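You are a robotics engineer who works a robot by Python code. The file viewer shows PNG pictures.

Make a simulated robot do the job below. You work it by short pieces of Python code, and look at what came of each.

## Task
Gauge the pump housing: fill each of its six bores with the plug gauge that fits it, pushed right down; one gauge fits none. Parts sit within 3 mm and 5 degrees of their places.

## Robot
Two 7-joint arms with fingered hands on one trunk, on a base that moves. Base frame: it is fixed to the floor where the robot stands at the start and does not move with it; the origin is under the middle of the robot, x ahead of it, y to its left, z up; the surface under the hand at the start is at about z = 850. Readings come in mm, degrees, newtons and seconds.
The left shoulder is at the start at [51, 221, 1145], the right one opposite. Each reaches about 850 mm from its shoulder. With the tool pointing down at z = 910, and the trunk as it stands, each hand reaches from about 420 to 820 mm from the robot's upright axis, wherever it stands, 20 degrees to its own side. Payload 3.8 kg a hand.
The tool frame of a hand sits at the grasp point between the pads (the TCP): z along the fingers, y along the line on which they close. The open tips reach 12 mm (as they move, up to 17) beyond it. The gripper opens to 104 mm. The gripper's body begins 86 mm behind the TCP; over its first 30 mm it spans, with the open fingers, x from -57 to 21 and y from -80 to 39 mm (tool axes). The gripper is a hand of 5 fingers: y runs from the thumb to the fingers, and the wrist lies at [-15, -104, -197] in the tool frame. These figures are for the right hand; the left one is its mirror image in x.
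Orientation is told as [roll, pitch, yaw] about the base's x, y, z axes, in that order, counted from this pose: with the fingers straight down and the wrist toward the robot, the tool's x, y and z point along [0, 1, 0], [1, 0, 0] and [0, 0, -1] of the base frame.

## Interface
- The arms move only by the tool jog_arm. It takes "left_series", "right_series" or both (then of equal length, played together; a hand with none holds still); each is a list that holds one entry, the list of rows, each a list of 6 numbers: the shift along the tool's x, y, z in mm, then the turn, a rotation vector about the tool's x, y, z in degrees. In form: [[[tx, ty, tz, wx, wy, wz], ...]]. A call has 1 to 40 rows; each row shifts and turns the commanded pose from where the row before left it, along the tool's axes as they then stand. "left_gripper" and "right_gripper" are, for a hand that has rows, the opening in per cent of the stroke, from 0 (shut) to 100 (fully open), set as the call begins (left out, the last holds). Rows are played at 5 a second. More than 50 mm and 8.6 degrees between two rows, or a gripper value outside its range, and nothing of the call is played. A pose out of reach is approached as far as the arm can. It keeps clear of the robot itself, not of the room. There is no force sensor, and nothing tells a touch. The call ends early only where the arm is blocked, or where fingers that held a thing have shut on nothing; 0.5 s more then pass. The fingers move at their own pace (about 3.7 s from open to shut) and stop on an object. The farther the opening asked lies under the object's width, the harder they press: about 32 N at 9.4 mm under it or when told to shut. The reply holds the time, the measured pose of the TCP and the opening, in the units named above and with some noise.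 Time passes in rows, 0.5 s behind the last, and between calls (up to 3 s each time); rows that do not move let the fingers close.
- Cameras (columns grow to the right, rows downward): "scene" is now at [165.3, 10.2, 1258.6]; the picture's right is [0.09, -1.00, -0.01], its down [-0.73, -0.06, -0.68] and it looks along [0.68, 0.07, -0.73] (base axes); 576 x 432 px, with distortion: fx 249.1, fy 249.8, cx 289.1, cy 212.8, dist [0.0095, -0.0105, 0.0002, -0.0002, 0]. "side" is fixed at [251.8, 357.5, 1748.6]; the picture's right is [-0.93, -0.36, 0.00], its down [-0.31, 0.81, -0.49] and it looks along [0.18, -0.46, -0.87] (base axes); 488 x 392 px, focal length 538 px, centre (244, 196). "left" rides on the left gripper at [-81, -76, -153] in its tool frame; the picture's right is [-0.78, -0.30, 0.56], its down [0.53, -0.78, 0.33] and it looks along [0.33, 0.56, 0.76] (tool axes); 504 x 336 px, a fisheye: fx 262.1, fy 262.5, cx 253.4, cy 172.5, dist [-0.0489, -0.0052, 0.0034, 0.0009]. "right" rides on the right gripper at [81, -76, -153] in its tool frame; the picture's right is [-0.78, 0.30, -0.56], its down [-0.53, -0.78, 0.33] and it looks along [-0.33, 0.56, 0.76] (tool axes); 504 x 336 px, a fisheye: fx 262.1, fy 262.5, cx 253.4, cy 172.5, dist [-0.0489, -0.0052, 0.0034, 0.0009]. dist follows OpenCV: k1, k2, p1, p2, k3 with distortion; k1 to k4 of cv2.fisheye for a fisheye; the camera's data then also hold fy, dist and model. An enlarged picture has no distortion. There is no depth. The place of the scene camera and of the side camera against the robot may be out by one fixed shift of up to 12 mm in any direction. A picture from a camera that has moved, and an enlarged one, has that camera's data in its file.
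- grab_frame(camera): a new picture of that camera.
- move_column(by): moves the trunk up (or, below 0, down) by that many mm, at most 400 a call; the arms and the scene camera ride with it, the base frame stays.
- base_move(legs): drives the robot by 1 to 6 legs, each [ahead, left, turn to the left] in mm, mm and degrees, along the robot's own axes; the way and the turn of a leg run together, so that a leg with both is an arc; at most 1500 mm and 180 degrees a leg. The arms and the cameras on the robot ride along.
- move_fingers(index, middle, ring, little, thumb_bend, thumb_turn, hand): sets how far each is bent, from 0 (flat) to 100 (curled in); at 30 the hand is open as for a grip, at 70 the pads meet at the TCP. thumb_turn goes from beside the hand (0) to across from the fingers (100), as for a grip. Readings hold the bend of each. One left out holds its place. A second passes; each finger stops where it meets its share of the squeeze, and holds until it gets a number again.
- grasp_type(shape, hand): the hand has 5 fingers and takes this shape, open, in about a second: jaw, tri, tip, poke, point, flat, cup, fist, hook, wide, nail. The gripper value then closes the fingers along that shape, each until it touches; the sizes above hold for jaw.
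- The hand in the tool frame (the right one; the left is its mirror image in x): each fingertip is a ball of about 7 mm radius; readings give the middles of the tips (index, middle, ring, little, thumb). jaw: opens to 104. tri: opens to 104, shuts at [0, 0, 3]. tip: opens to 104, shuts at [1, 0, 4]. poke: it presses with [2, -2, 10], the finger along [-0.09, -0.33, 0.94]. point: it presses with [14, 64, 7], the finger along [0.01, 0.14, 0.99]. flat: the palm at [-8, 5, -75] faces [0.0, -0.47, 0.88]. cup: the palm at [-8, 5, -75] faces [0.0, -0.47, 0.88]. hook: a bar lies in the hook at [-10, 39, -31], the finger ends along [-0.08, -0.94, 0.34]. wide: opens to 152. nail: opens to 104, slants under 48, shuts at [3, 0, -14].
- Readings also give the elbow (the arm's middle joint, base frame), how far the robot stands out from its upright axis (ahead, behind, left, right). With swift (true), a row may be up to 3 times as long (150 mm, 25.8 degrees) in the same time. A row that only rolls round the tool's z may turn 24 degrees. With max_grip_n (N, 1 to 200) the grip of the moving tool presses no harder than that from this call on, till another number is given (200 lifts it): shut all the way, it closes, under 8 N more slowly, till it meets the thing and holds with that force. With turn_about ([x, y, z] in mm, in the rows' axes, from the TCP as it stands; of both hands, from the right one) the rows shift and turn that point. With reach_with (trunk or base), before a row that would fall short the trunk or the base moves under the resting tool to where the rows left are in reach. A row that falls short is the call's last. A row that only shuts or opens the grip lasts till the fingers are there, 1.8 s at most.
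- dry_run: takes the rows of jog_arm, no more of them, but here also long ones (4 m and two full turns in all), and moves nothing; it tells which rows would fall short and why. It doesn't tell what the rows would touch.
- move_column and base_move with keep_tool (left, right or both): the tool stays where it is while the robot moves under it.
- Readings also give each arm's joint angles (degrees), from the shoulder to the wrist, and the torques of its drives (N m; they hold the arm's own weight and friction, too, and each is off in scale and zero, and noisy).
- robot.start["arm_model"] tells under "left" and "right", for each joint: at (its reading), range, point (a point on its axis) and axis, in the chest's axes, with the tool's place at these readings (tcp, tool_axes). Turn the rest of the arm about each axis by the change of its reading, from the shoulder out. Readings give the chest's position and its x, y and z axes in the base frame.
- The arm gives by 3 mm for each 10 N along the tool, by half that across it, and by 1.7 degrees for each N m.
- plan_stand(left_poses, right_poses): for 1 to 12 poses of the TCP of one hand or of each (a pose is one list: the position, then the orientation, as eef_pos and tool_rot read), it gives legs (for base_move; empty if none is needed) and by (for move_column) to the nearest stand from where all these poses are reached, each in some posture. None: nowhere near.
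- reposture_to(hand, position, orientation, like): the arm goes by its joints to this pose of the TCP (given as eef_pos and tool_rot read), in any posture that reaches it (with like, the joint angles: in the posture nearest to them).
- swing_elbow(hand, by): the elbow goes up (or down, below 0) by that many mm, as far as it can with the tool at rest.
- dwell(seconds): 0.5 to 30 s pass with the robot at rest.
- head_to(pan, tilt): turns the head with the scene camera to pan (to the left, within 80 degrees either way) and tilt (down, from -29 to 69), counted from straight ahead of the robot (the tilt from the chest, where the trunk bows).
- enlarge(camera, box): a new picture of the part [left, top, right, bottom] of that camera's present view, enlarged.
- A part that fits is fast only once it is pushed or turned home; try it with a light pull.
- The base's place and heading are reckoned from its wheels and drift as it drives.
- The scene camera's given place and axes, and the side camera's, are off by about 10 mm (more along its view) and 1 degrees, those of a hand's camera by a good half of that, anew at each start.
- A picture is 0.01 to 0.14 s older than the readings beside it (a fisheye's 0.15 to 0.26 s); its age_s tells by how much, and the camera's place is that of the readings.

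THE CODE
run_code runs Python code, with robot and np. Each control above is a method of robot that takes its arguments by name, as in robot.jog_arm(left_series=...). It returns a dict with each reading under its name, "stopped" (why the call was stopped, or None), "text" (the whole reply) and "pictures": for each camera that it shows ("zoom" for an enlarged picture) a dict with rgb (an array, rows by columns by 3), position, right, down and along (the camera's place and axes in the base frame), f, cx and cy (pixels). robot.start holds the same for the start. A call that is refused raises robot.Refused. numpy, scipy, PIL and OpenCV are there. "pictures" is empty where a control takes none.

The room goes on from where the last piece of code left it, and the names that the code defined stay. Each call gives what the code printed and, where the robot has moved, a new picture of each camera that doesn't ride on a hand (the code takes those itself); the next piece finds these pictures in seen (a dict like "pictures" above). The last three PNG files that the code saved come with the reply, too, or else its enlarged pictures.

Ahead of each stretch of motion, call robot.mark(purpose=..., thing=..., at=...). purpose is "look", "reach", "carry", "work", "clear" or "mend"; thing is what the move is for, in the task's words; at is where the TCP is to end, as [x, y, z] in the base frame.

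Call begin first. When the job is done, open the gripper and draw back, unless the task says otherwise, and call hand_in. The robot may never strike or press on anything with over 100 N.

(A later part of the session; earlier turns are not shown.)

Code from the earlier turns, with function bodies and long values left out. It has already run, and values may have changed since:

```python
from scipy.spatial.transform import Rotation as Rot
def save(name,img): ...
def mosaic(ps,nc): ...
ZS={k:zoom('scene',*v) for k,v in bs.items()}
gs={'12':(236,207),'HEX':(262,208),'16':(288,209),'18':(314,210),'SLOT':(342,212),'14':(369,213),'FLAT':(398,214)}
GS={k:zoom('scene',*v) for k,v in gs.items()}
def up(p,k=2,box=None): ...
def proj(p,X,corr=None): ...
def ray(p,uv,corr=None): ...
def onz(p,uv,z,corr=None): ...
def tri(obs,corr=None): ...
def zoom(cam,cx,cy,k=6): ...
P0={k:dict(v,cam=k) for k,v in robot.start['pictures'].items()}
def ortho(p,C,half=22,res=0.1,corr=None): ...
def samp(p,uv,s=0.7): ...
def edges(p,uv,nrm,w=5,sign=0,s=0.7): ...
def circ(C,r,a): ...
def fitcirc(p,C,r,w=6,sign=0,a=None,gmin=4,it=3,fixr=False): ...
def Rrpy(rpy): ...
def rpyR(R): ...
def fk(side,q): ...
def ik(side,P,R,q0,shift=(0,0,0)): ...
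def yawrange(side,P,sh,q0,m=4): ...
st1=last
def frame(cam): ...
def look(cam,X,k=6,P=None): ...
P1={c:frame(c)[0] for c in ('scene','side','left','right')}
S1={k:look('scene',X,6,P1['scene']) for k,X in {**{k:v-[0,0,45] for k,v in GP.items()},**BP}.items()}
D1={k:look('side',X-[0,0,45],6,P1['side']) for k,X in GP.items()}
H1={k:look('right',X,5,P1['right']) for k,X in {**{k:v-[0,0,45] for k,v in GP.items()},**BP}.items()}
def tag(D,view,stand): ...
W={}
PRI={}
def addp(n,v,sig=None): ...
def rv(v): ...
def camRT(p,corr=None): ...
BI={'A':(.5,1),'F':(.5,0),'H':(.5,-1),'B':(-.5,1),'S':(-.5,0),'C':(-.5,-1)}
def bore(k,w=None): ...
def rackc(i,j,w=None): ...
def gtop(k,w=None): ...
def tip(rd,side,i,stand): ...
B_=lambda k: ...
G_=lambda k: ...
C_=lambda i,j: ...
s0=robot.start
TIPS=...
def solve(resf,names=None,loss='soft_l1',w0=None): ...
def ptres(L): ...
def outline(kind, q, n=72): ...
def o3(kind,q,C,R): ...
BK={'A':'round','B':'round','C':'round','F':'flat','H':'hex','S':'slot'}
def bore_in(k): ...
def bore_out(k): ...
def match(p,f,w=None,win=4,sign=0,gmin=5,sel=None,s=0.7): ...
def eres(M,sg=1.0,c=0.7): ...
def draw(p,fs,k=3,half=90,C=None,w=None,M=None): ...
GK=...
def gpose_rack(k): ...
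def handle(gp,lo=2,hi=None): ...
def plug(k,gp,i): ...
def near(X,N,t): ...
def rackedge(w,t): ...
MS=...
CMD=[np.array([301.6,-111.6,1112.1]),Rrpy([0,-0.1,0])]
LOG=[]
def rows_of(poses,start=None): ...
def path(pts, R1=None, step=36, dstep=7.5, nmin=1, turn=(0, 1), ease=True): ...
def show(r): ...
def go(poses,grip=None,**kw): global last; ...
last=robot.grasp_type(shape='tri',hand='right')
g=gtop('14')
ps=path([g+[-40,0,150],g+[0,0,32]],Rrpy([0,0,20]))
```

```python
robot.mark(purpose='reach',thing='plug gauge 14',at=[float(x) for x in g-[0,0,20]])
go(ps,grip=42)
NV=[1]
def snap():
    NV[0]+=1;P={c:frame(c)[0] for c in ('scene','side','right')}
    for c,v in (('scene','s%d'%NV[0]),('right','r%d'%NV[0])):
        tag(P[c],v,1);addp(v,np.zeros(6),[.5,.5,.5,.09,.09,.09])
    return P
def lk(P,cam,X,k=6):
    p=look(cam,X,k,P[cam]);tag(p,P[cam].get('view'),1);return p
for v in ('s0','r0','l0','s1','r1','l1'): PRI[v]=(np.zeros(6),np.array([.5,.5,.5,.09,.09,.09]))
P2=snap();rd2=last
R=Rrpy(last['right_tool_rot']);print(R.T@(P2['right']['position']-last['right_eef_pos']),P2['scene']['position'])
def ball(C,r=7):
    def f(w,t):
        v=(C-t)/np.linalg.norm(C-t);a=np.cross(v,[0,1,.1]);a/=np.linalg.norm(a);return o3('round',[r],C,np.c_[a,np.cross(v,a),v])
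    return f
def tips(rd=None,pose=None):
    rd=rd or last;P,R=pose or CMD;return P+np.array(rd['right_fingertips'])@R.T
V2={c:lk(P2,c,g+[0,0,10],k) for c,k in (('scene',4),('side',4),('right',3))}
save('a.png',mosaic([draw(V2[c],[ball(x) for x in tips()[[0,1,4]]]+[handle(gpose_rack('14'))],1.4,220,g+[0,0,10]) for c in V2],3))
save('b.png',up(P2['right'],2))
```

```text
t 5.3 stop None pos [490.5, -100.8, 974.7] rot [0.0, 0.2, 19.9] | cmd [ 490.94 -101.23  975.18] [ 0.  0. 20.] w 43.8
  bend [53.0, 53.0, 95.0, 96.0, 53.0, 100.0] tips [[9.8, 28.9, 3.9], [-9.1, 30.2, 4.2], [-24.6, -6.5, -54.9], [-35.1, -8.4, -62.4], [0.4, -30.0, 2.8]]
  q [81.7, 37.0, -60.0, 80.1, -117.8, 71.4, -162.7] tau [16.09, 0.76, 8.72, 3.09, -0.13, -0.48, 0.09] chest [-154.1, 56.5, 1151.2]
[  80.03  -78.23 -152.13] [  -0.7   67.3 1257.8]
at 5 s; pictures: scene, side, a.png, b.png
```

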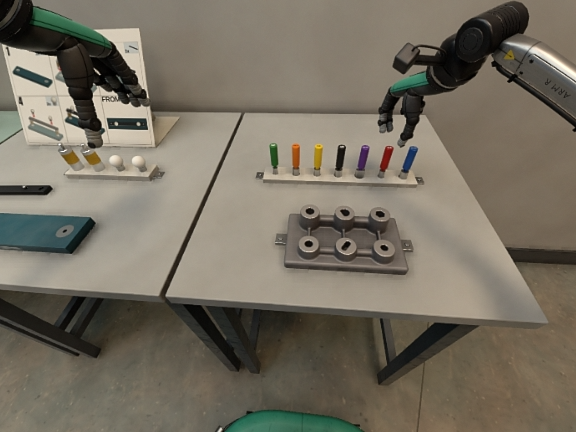

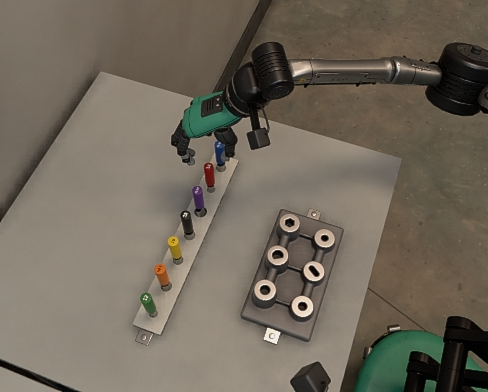

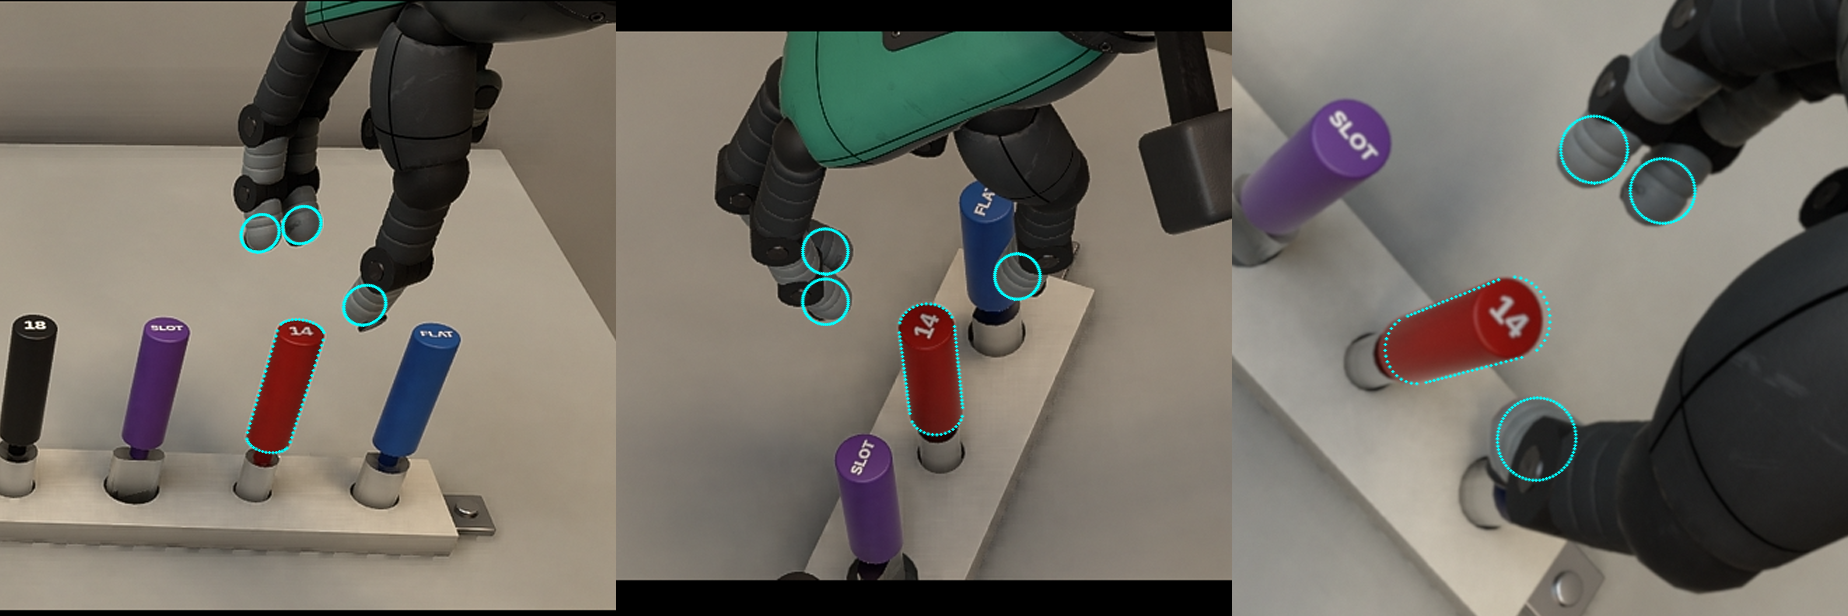

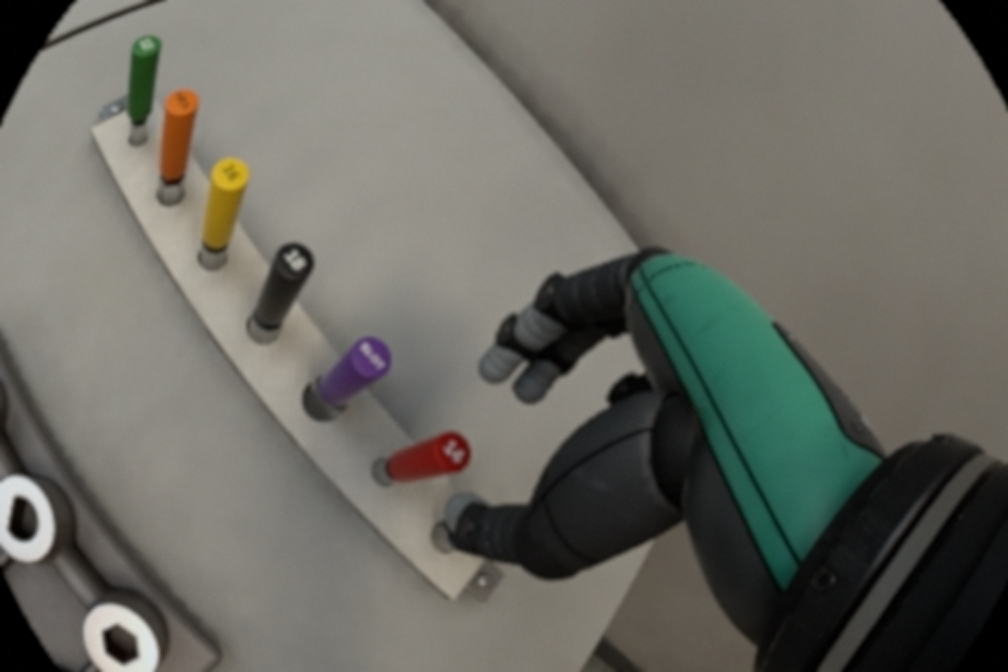

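```python
W['gd'][2]=61.6;PRI['gd']=(np.array([9,54,61.6,88.]),np.array([1,5,.2,5.]))
H2={k:lk(P2,'right',gtop(k)-[0,0,40],4) for k in ('HEX','16','18','SLOT','14')}
H2['end']=lk(P2,'right',rackc(-1,-1),5);H2['H']=lk(P2,'right',bore('H'),5);H2['F']=lk(P2,'right',bore('F'),5)
def M2(win): return [match(H2[k],handle(gpose_rack(k)),win=win) for k in H2 if k in gs]+[match(H2[k],rackedge,win=win,gmin=4,sign=-1) for k in ('HEX','18','end')]+[dict(match(H2[k],bore_in(k),sign=1,win=win),wt=.3) for k in 'FH']
for win in (14,6,3): solve(eres(M2(win),c=win/4),['r2'])
print(W['r2'])
MS+=M2(3)
# mount of the hand camera, as the readings give it
MO=[]
def addmount(p,rd):
    R=Rrpy(rd['right_tool_rot']);camRT(p);MO.append((R.T@(p['position']-rd['right_eef_pos']),R.T@p['_R']))
tag(P0['right'],'r0',0)
for p,rd in ((P0['right'],s0),(P1['right'],st1),(P2['right'],rd2)): addmount(p,rd)
def setmount():
    global MT,MR
    MT=np.mean([m[0] for m in MO],0);MR=Rot.from_matrix([m[1] for m in MO]).mean().as_matrix()
setmount();MT=np.array([80.5,-78.1,-153.]);print(MT,MR.T)
def tcp(p,w=None):
    w=dict(w or W);w['right']=np.zeros(6);Rc,tc=camRT(p,w);R=Rc@MR.T;return tc-R@MT,R
addp('rt',[7,7,8],1)
def tipball(ph,rd,i):
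    def f(w,t): return ball(tips(rd,tcp(ph,w))[i],w['rt'][min(i,2)])(w,t)
    return f
T2={c:lk(P2,c,CMD[0],k) for c,k in (('scene',6),('side',6),('right',3))}
save('a.png',mosaic([draw(T2[c],[tipball(P2['right'],rd2,i)],4,55) for c in T2 for i in (0,1,4)],3))
e1=eres(MS,1.0);e2=ptres(TIPS)
s,sd=solve(lambda w:np.r_[e1(w),e2(w)],[n for n in W if n[0] not in 'qa' and n not in('rb','rt','s2')])
for n in sd: print(n,W[n],sd[n])
P,R=tcp(P2['right']);print(P,rpyR(R),CMD[0])
save('a.png',mosaic([draw(T2[c],[tipball(P2['right'],rd2,i)],4,55) for c in T2 for i in (0,1,4)],3))
```

```text
[ 1.41 -0.58 -0.87 -0.06  0.08  0.08]
[  80.5  -78.1 -153. ] [[-0.78  0.3  -0.56]
 [-0.54 -0.78  0.33]
 [-0.33  0.55  0.76]]
scene [ 1.41  5.48 -2.76 -0.34 -0.62  0.5 ] [0.96 0.65 0.63 0.08 0.1  0.1 ]
side [ 8.53  7.63 -3.92  0.35 -0.2   0.22] [1.16 0.79 1.   0.04 0.07 0.1 ]
left [-3.59  1.11 -3.33  0.34 -0.52 -0.54] [0.82 0.72 0.77 0.11 0.1  0.11]
right [ 2.36 -3.13 -3.2  -0.57  0.51 -0.43] [0.52 0.54 0.63 0.09 0.07 0.1 ]
stand0 [-0.31  1.43  0.05] [0.48 0.58 0.06]
s0 [-0.15  0.48 -0.37  0.01  0.    0.01] [0.43 0.41 0.39 0.07 0.07 0.07]
r0 [-0.81 -0.11  1.1   0.08 -0.05  0.03] [0.38 0.41 0.36 0.06 0.06 0.06]
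l0 [ 0.28 -0.21  0.25  0.07 -0.01 -0.04] [0.43 0.45 0.44 0.07 0.07 0.07]
s1 [ 0.15 -0.46  0.36 -0.01 -0.01 -0.  ] [0.43 0.41 0.39 0.07 0.07 0.07]
r1 [ 0.05  0.34 -0.59 -0.06  0.01 -0.1 ] [0.37 0.38 0.34 0.06 0.06 0.06]
l1 [-0.33  0.22 -0.27 -0.06 -0.    0.02] [0.43 0.45 0.44 0.07 0.07 0.07]
hous [290.47  -0.05   0.68 905.68 890.85  65.78  65.79] [0.61 0.6  0.11 0.61 0.64 0.11 0.1 ]
rack [489.58   2.32   0.72 862.93 368.53  51.64] [0.73 0.59 0.11 0.66 0.53 0.09]
gz [942.92] [0.56]
g12 [487.7  157.79] [0.78 0.61]
gHEX [488.36 106.  ] [0.75 0.59]
g16 [489.03  54.18] [0.73 0.59]
g18 [489.62   2.35] [0.72 0.59]
gSLOT [490.33 -49.47] [0.73 0.6 ]
g14 [ 490.93 -101.29] [0.75 0.62]
gFLAT [ 491.62 -153.13] [0.78 0.65]
gd [ 8.81 53.54 61.6  88.  ] [0.01 0.1  0.2  5.  ]
r2 [ 0.79 -0.28 -0.53 -0.03  0.06  0.06] [0.36 0.38 0.37 0.06 0.06 0.06]
[ 491.17 -101.33  974.97] [ 0.02  0.04 19.89] [ 490.94 -101.23  975.18]
at 5 s; pictures: a.png
```

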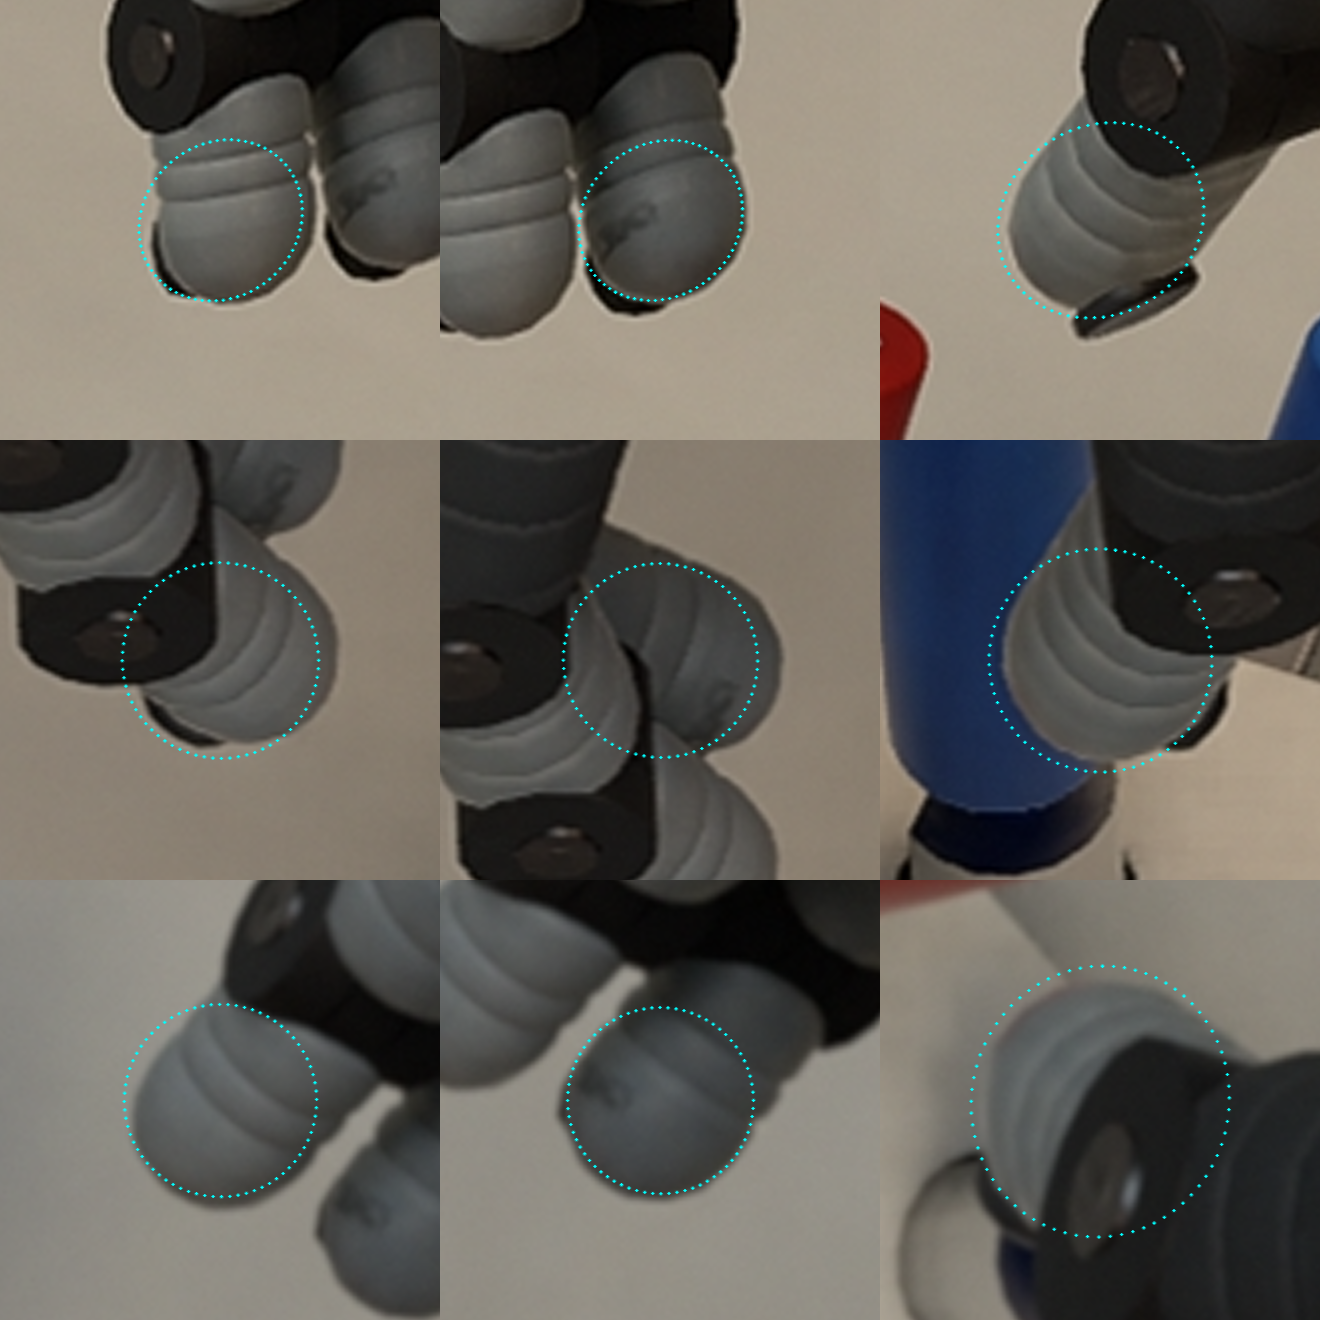

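```python
GOFF=np.array([-0.2,0.8,-24.])   # handle top in the tool frame
g=gtop('14');R=CMD[1];Pg=g-R@GOFF
robot.mark(purpose='reach',thing='plug gauge 14',at=[float(x) for x in Pg])
go(path([Pg],step=20),grip=30)
def hold(n=1): return [(CMD[0].copy(),CMD[1].copy())]*n
go(hold(1),grip=0,max_grip_n=20)
P3=snap();addmount(P3['right'],last)
V3={c:lk(P3,c,g-[0,0,35],k) for c,k in (('scene',6),('side',6),('right',4))}
save('a.png',mosaic([draw(V3[c],[handle(gpose_rack('14'))],2,150,g-[0,0,35]) for c in V3],3))
```

```text
t 6.8 stop None pos [488.8, -102.3, 919.3] rot [0.0, 0.2, 19.9] | cmd [ 490.11 -101.38  918.92] [ 0.  0. 20.] w 30.4
  bend [58.0, 58.0, 95.0, 96.0, 58.0, 100.0] tips [[9.1, 21.9, 4.2], [-8.3, 22.7, 4.4], [-24.6, -6.5, -54.9], [-35.1, -8.4, -62.4], [0.0, -24.5, 3.1]]
  q [76.6, 37.8, -62.1, 80.4, -120.4, 65.4, -161.8] tau [15.29, 1.97, 8.37, 3.92, -0.1, -0.59, 0.12] chest [-154.1, 56.4, 1151.2]
t 8.5 stop None pos [488.9, -102.1, 919.4] rot [0.0, 0.2, 19.9] | cmd [ 490.11 -101.38  918.92] [ 0.  0. 20.] w 8.8
  bend [69.0, 67.0, 98.0, 100.0, 66.0, 100.0] tips [[10.3, 9.4, 4.0], [-10.3, 12.7, 3.6], [-24.6, -6.9, -60.5], [-35.6, -7.6, -66.4], [-0.5, -12.3, 2.0]]
  q [76.6, 37.8, -62.0, 80.5, -120.4, 65.4, -161.8] tau [15.78, 2.14, 8.62, 4.17, -0.19, -0.63, 0.22] chest [-154.0, 56.5, 1151.2]
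at 8 s; pictures: scene, side, a.png
```

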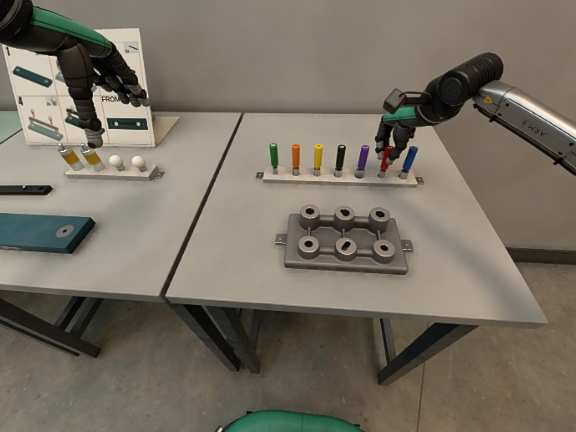

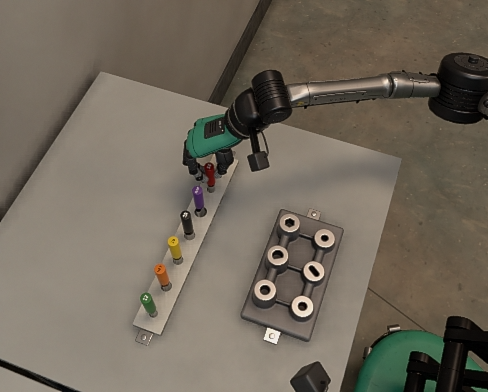

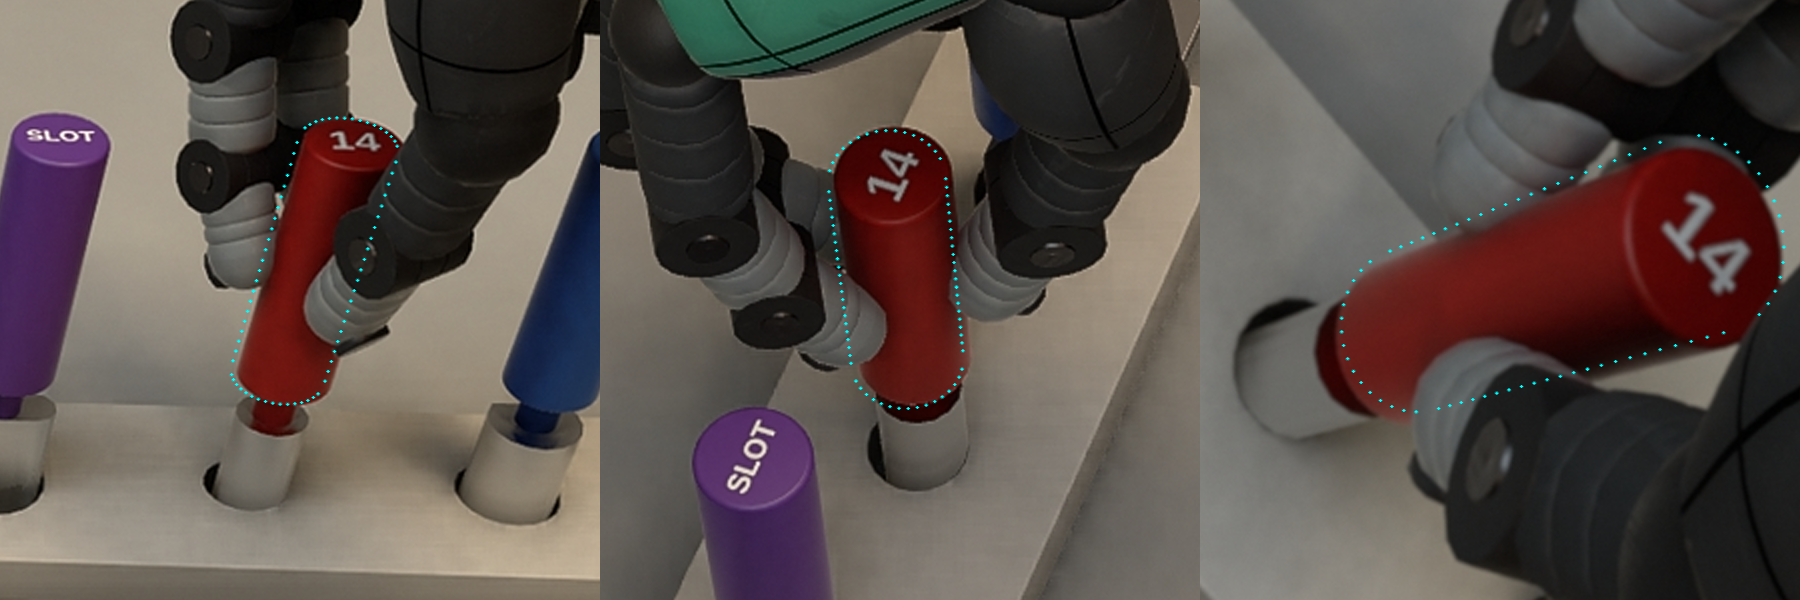

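```python
HUE={}
for k in gs:
    c=samp(GS[k],proj(GS[k],gtop(k)-[0,0,30])[None])[0];c=c-c.mean();HUE[k]=c/np.linalg.norm(c)
def iscol(p,uv,k):
    c=samp(p,uv);m=c.mean(-1,keepdims=True);d=c-m;n=np.linalg.norm(d,axis=-1)
    return (n/(m[...,0]+8)>0.33)&((d@HUE[k])/np.maximum(n,1e-6)>0.85)
def keep(m,kp):
    ok=m['ok'].copy();ok[np.where(ok)[0][~kp]]=False;return dict(m,e=m['e'][kp],n=m['n'][kp],ok=ok)
def hmatch(p,k,gp,w,win):
    m=match(p,handle(gp),w,win=win);idx=np.where(m['ok'])[0]
    return keep(m,iscol(p,m['e']-2.5*m['n'],k)&(~iscol(p,m['e']+3*m['n'],k)|(idx>=60)))
def gp_free(w): x=w['gp'];return x[:3],rv([x[3],x[4],0])@rv([0,0,x[5]])
def fitgauge(k,V,T,tilt=(0,0),yaw=0,wins=(12,6,3,3),end=False,free=()):
    w=dict(W);w['gp']=np.r_[T,tilt,yaw].astype(float);PRI['gp']=(w['gp'].copy(),np.array([5,5,5,10,10,15.]))
    for win in wins:
        M=[hmatch(p,k,gp_free,w,win) for p in V]
        if win<=4:
            M+=[dict(match(p,plug(k,gp_free,2),w,win=win,sign=1,sel=near),wt=.7) for p in V]
            if end: M+=[dict(match(p,plug(k,gp_free,3),w,win=win,sel=near),wt=.7) for p in V]
        s,sd=solve(eres(M,c=max(.7,win/4)),['gp']+list(free),w0=w)
    print(k,'pose',w['gp'],'sd',sd['gp'],'n',[int(m['ok'].sum()) for m in M],'rms %.2f'%np.sqrt((eres(M)(w)**2).mean()))
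    return w
INRACK=set(gs);FILLED={}
def locate(P,cam,gauges=(),bores=(),rack=(),kz=None):
    kz=kz or (6 if cam=='scene' else 4)
    Z={k:lk(P,cam,gtop(k)-[0,0,40],kz) for k in gauges};Z.update({k:lk(P,cam,bore(k),kz) for k in bores});Z.update({k:lk(P,cam,rackc(*k),kz) for k in rack})
    for win in (12,6,3):
        M=[(hmatch(Z[k],k,gpose_rack(k),W,win) if k!='18' else match(Z[k],handle(gpose_rack(k)),win=win)) for k in gauges]+[dict(match(Z[k],bore_in(k),sign=1,win=win,gmin=8),wt=.6) for k in bores]
        if win<=3: M+=[match(Z[k],rackedge,win=win,gmin=4,sign=-1) for k in rack]
        s,sd=solve(eres(M,c=max(.7,win/4)),[P[cam]['view']])
    print(cam,W[P[cam]['view']],'n',[int(m['ok'].sum()) for m in M],'rms %.2f'%np.sqrt((eres(M)(W)**2).mean()))
    if cam=='right':
        p,R=tcp(P['right']);print('   tcp seen',p,rpyR(R),'minus cmd',p-CMD[0],rpyR(R)-rpyR(CMD[1]))
    return M,Z
def inhand(w,P):
    p,R=tcp(P['right']);T,Rg=gp_free(w);Tt,Rt=R.T@(T-p),R.T@Rg
    print('   in hand: top',Tt,'at tips',Tt-Rt[:,2]*28,'end',Tt-Rt[:,2]*w['gd'][3]);return Tt,Rt
Ma,_=locate(P3,'right',['16','18','SLOT'],rack=[(-1,-1),(0,0)]);Mb,_=locate(P3,'scene',['12','SLOT','FLAT'],'AHBC')
w=fitgauge('14',list(V3.values()),g);IH=inhand(w,P3)
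save('a.png',mosaic([draw(V3[c],[handle(gp_free),plug('14',gp_free,2)],2,150,g-[0,0,35],w) for c in V3],3))
```

```text
right [ 0.44  0.25  0.47  0.03 -0.02 -0.12] n [75, 72, 20, 26, 38] rms 0.31
   tcp seen [ 490.67 -101.98  917.54] [ 0.02  0.1  19.89] minus cmd [ 0.56 -0.61 -1.38] [ 0.02  0.1  -0.11]
scene [ 0.16 -0.37  0.58 -0.    0.   -0.01] n [76, 60, 64, 72, 72, 72, 72] rms 0.21
14 pose [ 490.12 -101.95  943.42   -0.25    0.25    1.19] sd [0.1  0.1  0.12 0.12 0.13 4.82] n [55, 58, 42, 30, 29, 29] rms 0.46
   in hand: top [  0.23  -0.55 -25.88] at tips [ 0.14 -0.65  2.12] end [-0.03 -0.88 62.12]
at 8 s; pictures: a.png
```

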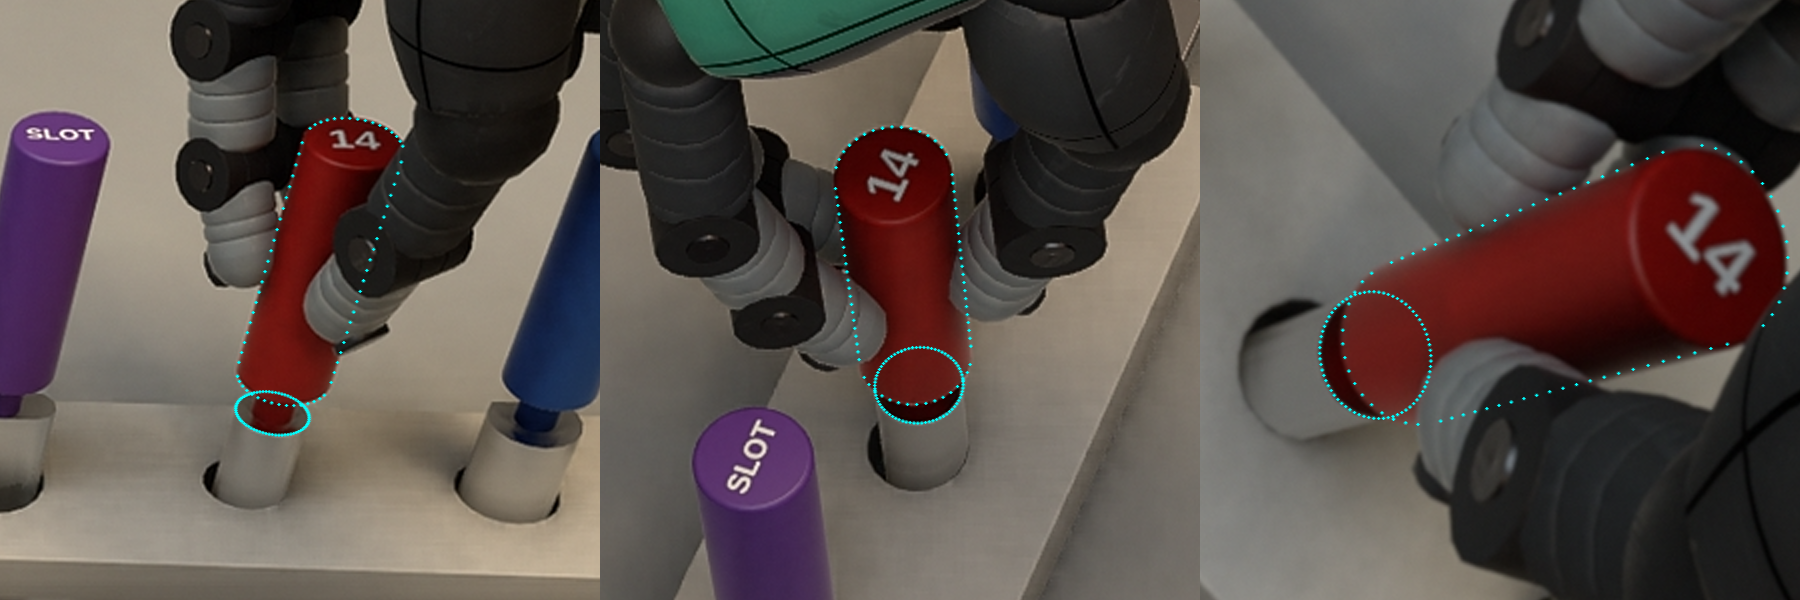

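```python
def polypath(pts,R1=None,rad=30,**kw):
    # corners of a polyline rounded off, resampled with eased speed
    P,R=CMD;R1=R if R1 is None else R1
    C=[P]+[np.array(p,float) for p in pts];Q=[C[0]];rads=np.broadcast_to(rad,(len(C)-2,))
    for i in range(1,len(C)-1):
        a,b=C[i-1]-C[i],C[i+1]-C[i];la,lb=np.linalg.norm(a),np.linalg.norm(b)
        ra=min(rads[i-1],la*.999) if i==1 else min(2.5*rads[i-1],la/2);rb=min(rads[i-1],lb*.999) if i==len(C)-2 else min(2.5*rads[i-1],lb/2)
        for u in np.linspace(0,1,30): Q.append(C[i]+(1-u)**2*a/la*ra+u*u*b/lb*rb)
    Q=np.array(Q+[C[-1]]);sl=np.r_[0,np.cumsum(np.linalg.norm(np.diff(Q,axis=0),axis=1))]+np.linspace(0,1e-6,len(Q))
    w=Rot.from_matrix(R1@R.T).as_rotvec(degrees=True);step=kw.get('step',34);dstep=kw.get('dstep',7.8);turn=kw.get('turn',(0,1));ramp=kw.get('ramp',3.5)
    for n in range(2,41):
        v=np.minimum(1,np.minimum(np.arange(n)+.6,n-np.arange(n)-.5)/ramp);f=np.cumsum(v)/v.sum();g=np.clip((f-turn[0])/(turn[1]-turn[0]),0,1)
        if np.diff(np.r_[0,f]).max()*sl[-1]<=step and np.diff(np.r_[0,g]).max()*np.linalg.norm(w)<=dstep: break
    return [(np.array([np.interp(a*sl[-1],sl,Q[:,i]) for i in range(3)]),rv(w*b)@R) for a,b in zip(f,g)]
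def clearance(ps,k,endz=66):
    # least gap between the carried gauge and the other gauges or the bosses
    Pp=np.array([CMD[0]]+[p for p,_ in ps]);Pp=np.concatenate([np.linspace(a,b,6) for a,b in zip(Pp[:-1],Pp[1:])]);out={}
    obs=[(j,gtop(j),9) for j in INRACK if j!=k]+[(b,bore(b),18) for b in BI]+[(b+'+',bore(b)+[0,0,68],9) for b in FILLED]
    for n,T,r in obs:
        dh=np.linalg.norm(Pp[:,:2]-T[:2],axis=1)-r-11;dz=Pp[:,2]-endz-T[2]
        out[n]=round(float(np.where((dh<0)&(dz<0),np.maximum(dh,dz),np.hypot(np.clip(dh,0,None),np.clip(dz,0,None))).min()),1)
    return {n:v for n,v in out.items() if v<40}
b=bore('B');R=Rrpy([0,0,20]);Ph=b+[0,0,9]-R@np.array([-0.6,-0.4,65])
ps=polypath([np.r_[CMD[0][:2],995],np.r_[Ph[:2],995]],R) 
ps=polypath([np.r_[CMD[0][:2],995],np.r_[Ph[:2],995],Ph],R,rad=[50,25])
print(len(ps),clearance(ps,'14'));print(np.array([p for p,_ in ps]).round(0).tolist())
d=robot.dry_run(right_series=[rows_of(ps)])['text'];print(d)
assert d.startswith('every row')
robot.mark(purpose='carry',thing='plug gauge 14',at=[float(x) for x in Ph-[0,0,31]])
go(ps);INRACK.discard('14')
P4=snap();addmount(P4['right'],last)
V4={c:lk(P4,c,b+[0,0,45],k) for c,k in (('scene',5),('side',6),('right',3.5))}
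save('a.png',mosaic([up(V4[c],1.25) for c in V4],3))
```

```text
14 {'FLAT': 31.8, 'SLOT': 22.3, 'A': 24.2, 'F': 23.3, 'B': 8.0, 'S': 38.3}
[[490.0, -101.0, 925.0], [490.0, -101.0, 940.0], [486.0, -98.0, 963.0], [465.0, -83.0, 982.0], [439.0, -65.0, 991.0], [412.0, -45.0, 994.0], [385.0, -26.0, 995.0], [359.0, -7.0, 995.0], [332.0, 12.0, 995.0], [305.0, 32.0, 995.0], [278.0, 51.0, 992.0], [261.0, 63.0, 982.0], [257.0, 66.0, 970.0], [257.0, 66.0, 965.0]]
every row is in reach
right fingertips at the last pose, as now bent (base frame): [[261.0, 79.0, 962.0], [270.0, 61.0, 962.0], [258.0, 40.0, 1026.0], [261.0, 29.0, 1032.0], [244.0, 62.0, 964.0]]
t 11.7 stop None pos [255.2, 67.1, 965.8] rot [0.0, 0.2, 19.9] | cmd [256.97  66.05 964.85] [ 0.  0. 20.] w 8.8
  bend [69.0, 66.0, 100.0, 100.0, 66.0, 100.0] tips [[8.0, 8.7, 3.9], [-9.2, 11.8, 4.1], [-24.4, -4.3, -66.1], [-36.8, -5.3, -70.9], [-1.2, -13.0, 2.7]]
  q [77.5, 32.0, -68.1, 126.8, -132.6, 93.7, -116.7] tau [11.52, 0.5, 8.02, 2.97, -0.6, -0.33, 0.07] chest [-154.2, 57.3, 1150.4]
at 12 s; pictures: scene, side
```

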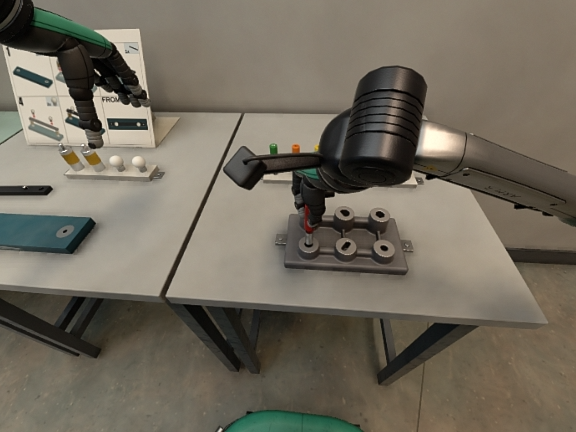

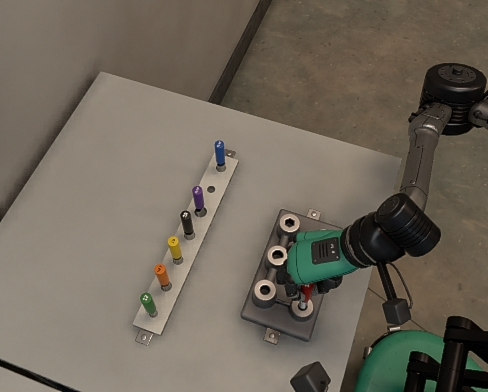

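```python
Ma,Za=locate(P4,'right',['12','HEX','16'],'AB',kz=4);Mb,Zb=locate(P4,'scene',[],'FHSC')
T=CMD[0]+CMD[1]@IH[0]+[0,0,-1]
w=fitgauge('14',list(V4.values()),T);IH=inhand(w,P4)
save('a.png',mosaic([draw(V4[c],[handle(gp_free),plug('14',gp_free,2),plug('14',gp_free,3),bore_in('B')],k,320/k,b+[0,0,40],w) for c,k in zip(V4,(2.2,2.2,1.8))]+[draw(V4[c],[bore_out('B')],k,320/k,b+[0,0,10],w) for c,k in zip(V4,(5,5,4))],3))
```

```text
right [ 1.16 -0.93  0.91  0.04  0.08 -0.12] n [76, 76, 46, 10, 47] rms 0.33
   tcp seen [257.34  65.95 964.91] [-0.09 -0.1  19.86] minus cmd [ 0.37 -0.1   0.07] [-0.09 -0.1  -0.14]
scene [ 0.14 -0.22  0.27  0.03 -0.01 -0.01] n [72, 72, 72, 72] rms 0.16
14 pose [258.32  65.19 989.74   0.03   1.29  -0.94] sd [0.08 0.09 0.11 0.12 0.13 3.3 ] n [39, 41, 48, 30, 20, 29] rms 0.46
   in hand: top [ -1.08   0.71 -24.82] at tips [-0.81  0.07  3.17] end [-0.23 -1.29 63.15]
at 12 s; pictures: a.png
```

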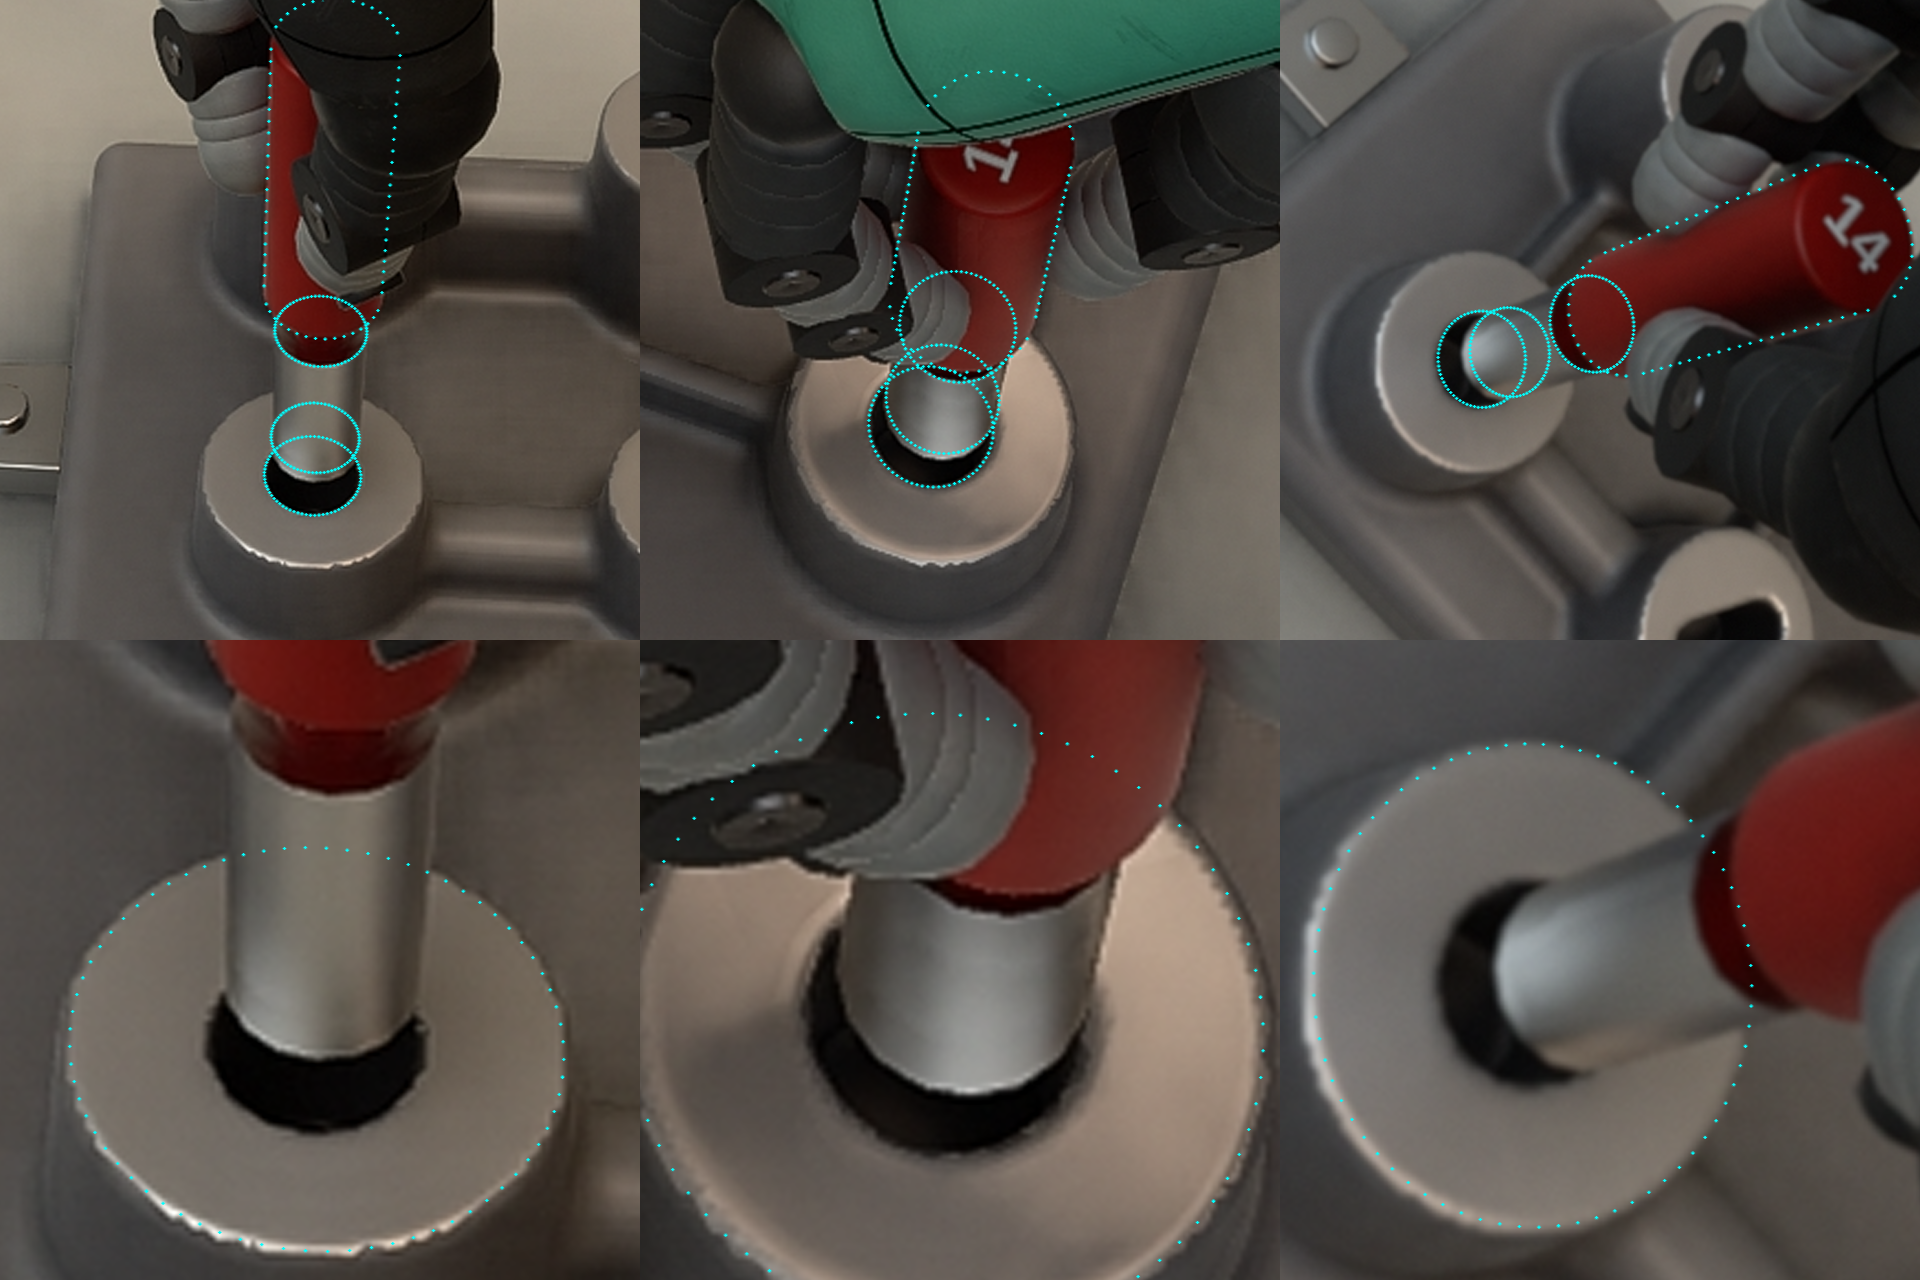

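```python
W['gd'][3]=90;PRI['gd']=(W['gd'].copy(),np.array([.02,.1,.2,3.]))
w=fitgauge('14',list(V4.values()),w['gp'][:3],w['gp'][3:5],wins=(3,3),end=True,free=['gd']);print(w['gd']);W['gd']=w['gd'].copy()
def report(w,bk):
    T,Rg=gp_free(w);E=T-Rg[:,2]*w['gd'][3];print('   end minus bore',E-bore(bk),'tilt',w['gp'][3:5],'yaw',w['gp'][5].round(1));return E
E=report(w,'B');IH=inhand(w,P4)
for c,p in V4.items():
    ww=dict(W);ww['d']=np.zeros(2)
    f=lambda w,t:o3('round',w['rb'],bore('B',w)+np.r_[w['d'],0],np.eye(3))
    solve(eres([match(p,f,ww,sign=-1,gmin=8)]),['d','rb'],w0=ww);print(c,ww['d'],ww['rb'])
save('a.png',mosaic([draw(V4[c],[plug('14',gp_free,2),plug('14',gp_free,3),bore_in('B')],k,320/k,b+[0,0,15],w) for c,k in zip(V4,(5,5,4))],3))
```

```text
14 pose [258.31  65.19 989.74   0.02   1.23   1.1 ] sd [0.08 0.08 0.12 0.09 0.09 4.98] n [39, 41, 48, 30, 20, 29, 30, 29, 29] rms 0.41
[ 8.81 53.56 61.53 90.76]
   end minus bore [-0.44 -0.12  8.16] tilt [0.02 1.23] yaw 1.1
   in hand: top [ -1.08   0.69 -24.83] at tips [-0.82  0.08  3.16] end [-0.25 -1.29 65.9 ]
scene [-0.05  0.1 ] [17.9]
side [0.09 0.3 ] [17.55]
right [-0.58  0.3 ] [17.81]
at 12 s; pictures: a.png
```

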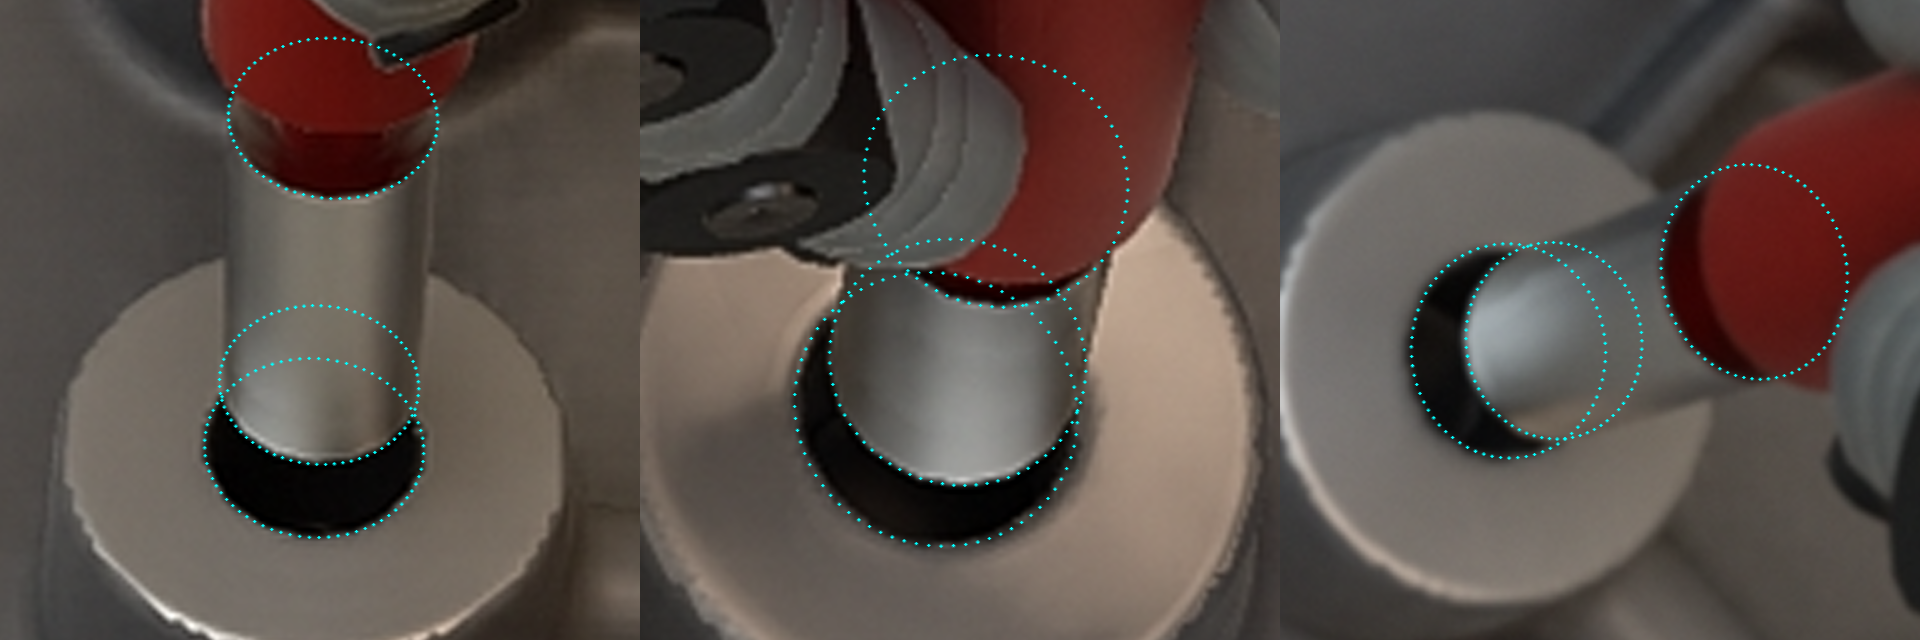

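```python
def enter(w,bk,depth,dyaw=0,bias=(0,0),zs=None):
    T,Rg=gp_free(w);a=Rg[:,2];E=T-a*w['gd'][3];B=bore(bk)+np.r_[bias,0]
    ax=np.cross(a,[0,0,1]);Q=rv([0,0,dyaw])@rv(np.degrees(ax));wv=Rot.from_matrix(Q).as_rotvec(degrees=True)
    P,R=CMD;h=E[2]-B[2];ps=[]
    for f,z in ((.55,h-(h-2.5)*.3),(1,h-(h-2.5)*.7),(1,2.5)):
        Qf=rv(wv*f);Ef=np.r_[E[:2]+(B[:2]-E[:2])*f,B[2]+z];ps.append((Ef+Qf@(P-E),Qf@R))
    z=2.5
    while z>-depth+1e-6:
        dz=min(2.5 if z>-2 else 4.5,z+depth);z-=dz;ps.append((ps[-1][0]-[0,0,dz],ps[-1][1]))
    return ps
robot.mark(purpose='work',thing='plug gauge 14 into its bore',at=[float(x) for x in CMD[0]-[0,0,31]])
go(enter(w,'B',8,bias=(-.1,.15)))
def check(k,bk,Tz,yaw=0,sb='FHSC',rg=('12','HEX','16'),rb='',end=False,name='a.png',T=None,use=('scene','side','right')):
    P=snap();addmount(P['right'],last);b=bore(bk)
    V={c:lk(P,c,b+[0,0,Tz/2],z) for c,z in (('scene',5.5),('side',6),('right',3.5))}
    locate(P,'right',[x for x in rg if x in INRACK],rb);locate(P,'scene',[],sb)
    w=fitgauge(k,[V[c] for c in use],b+[0,0,Tz] if T is None else T,yaw=yaw,end=end);report(w,bk);ih=inhand(w,P)
    save(name,mosaic([draw(V[c],[handle(gp_free),plug(k,gp_free,2),bore_in(bk)]+([plug(k,gp_free,3)] if end else []),z,310/z,b+[0,0,Tz*.35],w) for c,z in zip(V,(2.6,2.6,2))],3))
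    return w,P,V
w,P5,V5=check('14','B',82.7,rb='B')
```

```text
t 13.3 stop None pos [254.9, 65.2, 950.0] rot [-0.2, -0.8, 20.0] | cmd [255.9   66.34 948.69] [-0.44 -1.15 20.  ] w 8.8
  bend [69.0, 66.0, 100.0, 100.0, 66.0, 100.0] tips [[8.0, 8.7, 3.9], [-9.2, 11.8, 4.1], [-24.4, -4.3, -66.1], [-36.8, -5.3, -70.9], [-1.2, -13.0, 2.7]]
  q [76.0, 32.8, -70.2, 127.7, -136.0, 91.8, -115.9] tau [11.02, 0.59, 8.09, 2.99, -0.73, -0.26, 0.15] chest [-154.2, 57.3, 1150.4]
right [ 1.68 -0.03  0.42 -0.01  0.21  0.05] n [76, 76, 52, 30] rms 0.37
   tcp seen [256.78  66.28 949.36] [-0.39 -0.99 19.82] minus cmd [ 0.88 -0.06  0.68] [ 0.05  0.16 -0.19]
scene [ 0.12 -0.22  0.22  0.03 -0.01 -0.01] n [72, 72, 72, 72] rms 0.17
14 pose [257.45  65.25 973.96   0.16   0.52  -1.71] sd [0.09 0.09 0.12 0.12 0.13 5.07] n [35, 38, 51, 29, 20, 29] rms 0.47
   end minus bore [-0.17  0.15 -7.64] tilt [0.16 0.52] yaw -1.7
   in hand: top [ -1.36   0.71 -24.58] at tips [-1.02  0.01  3.41] end [-0.24 -1.56 66.14]
at 13 s; pictures: scene, side, a.png
```

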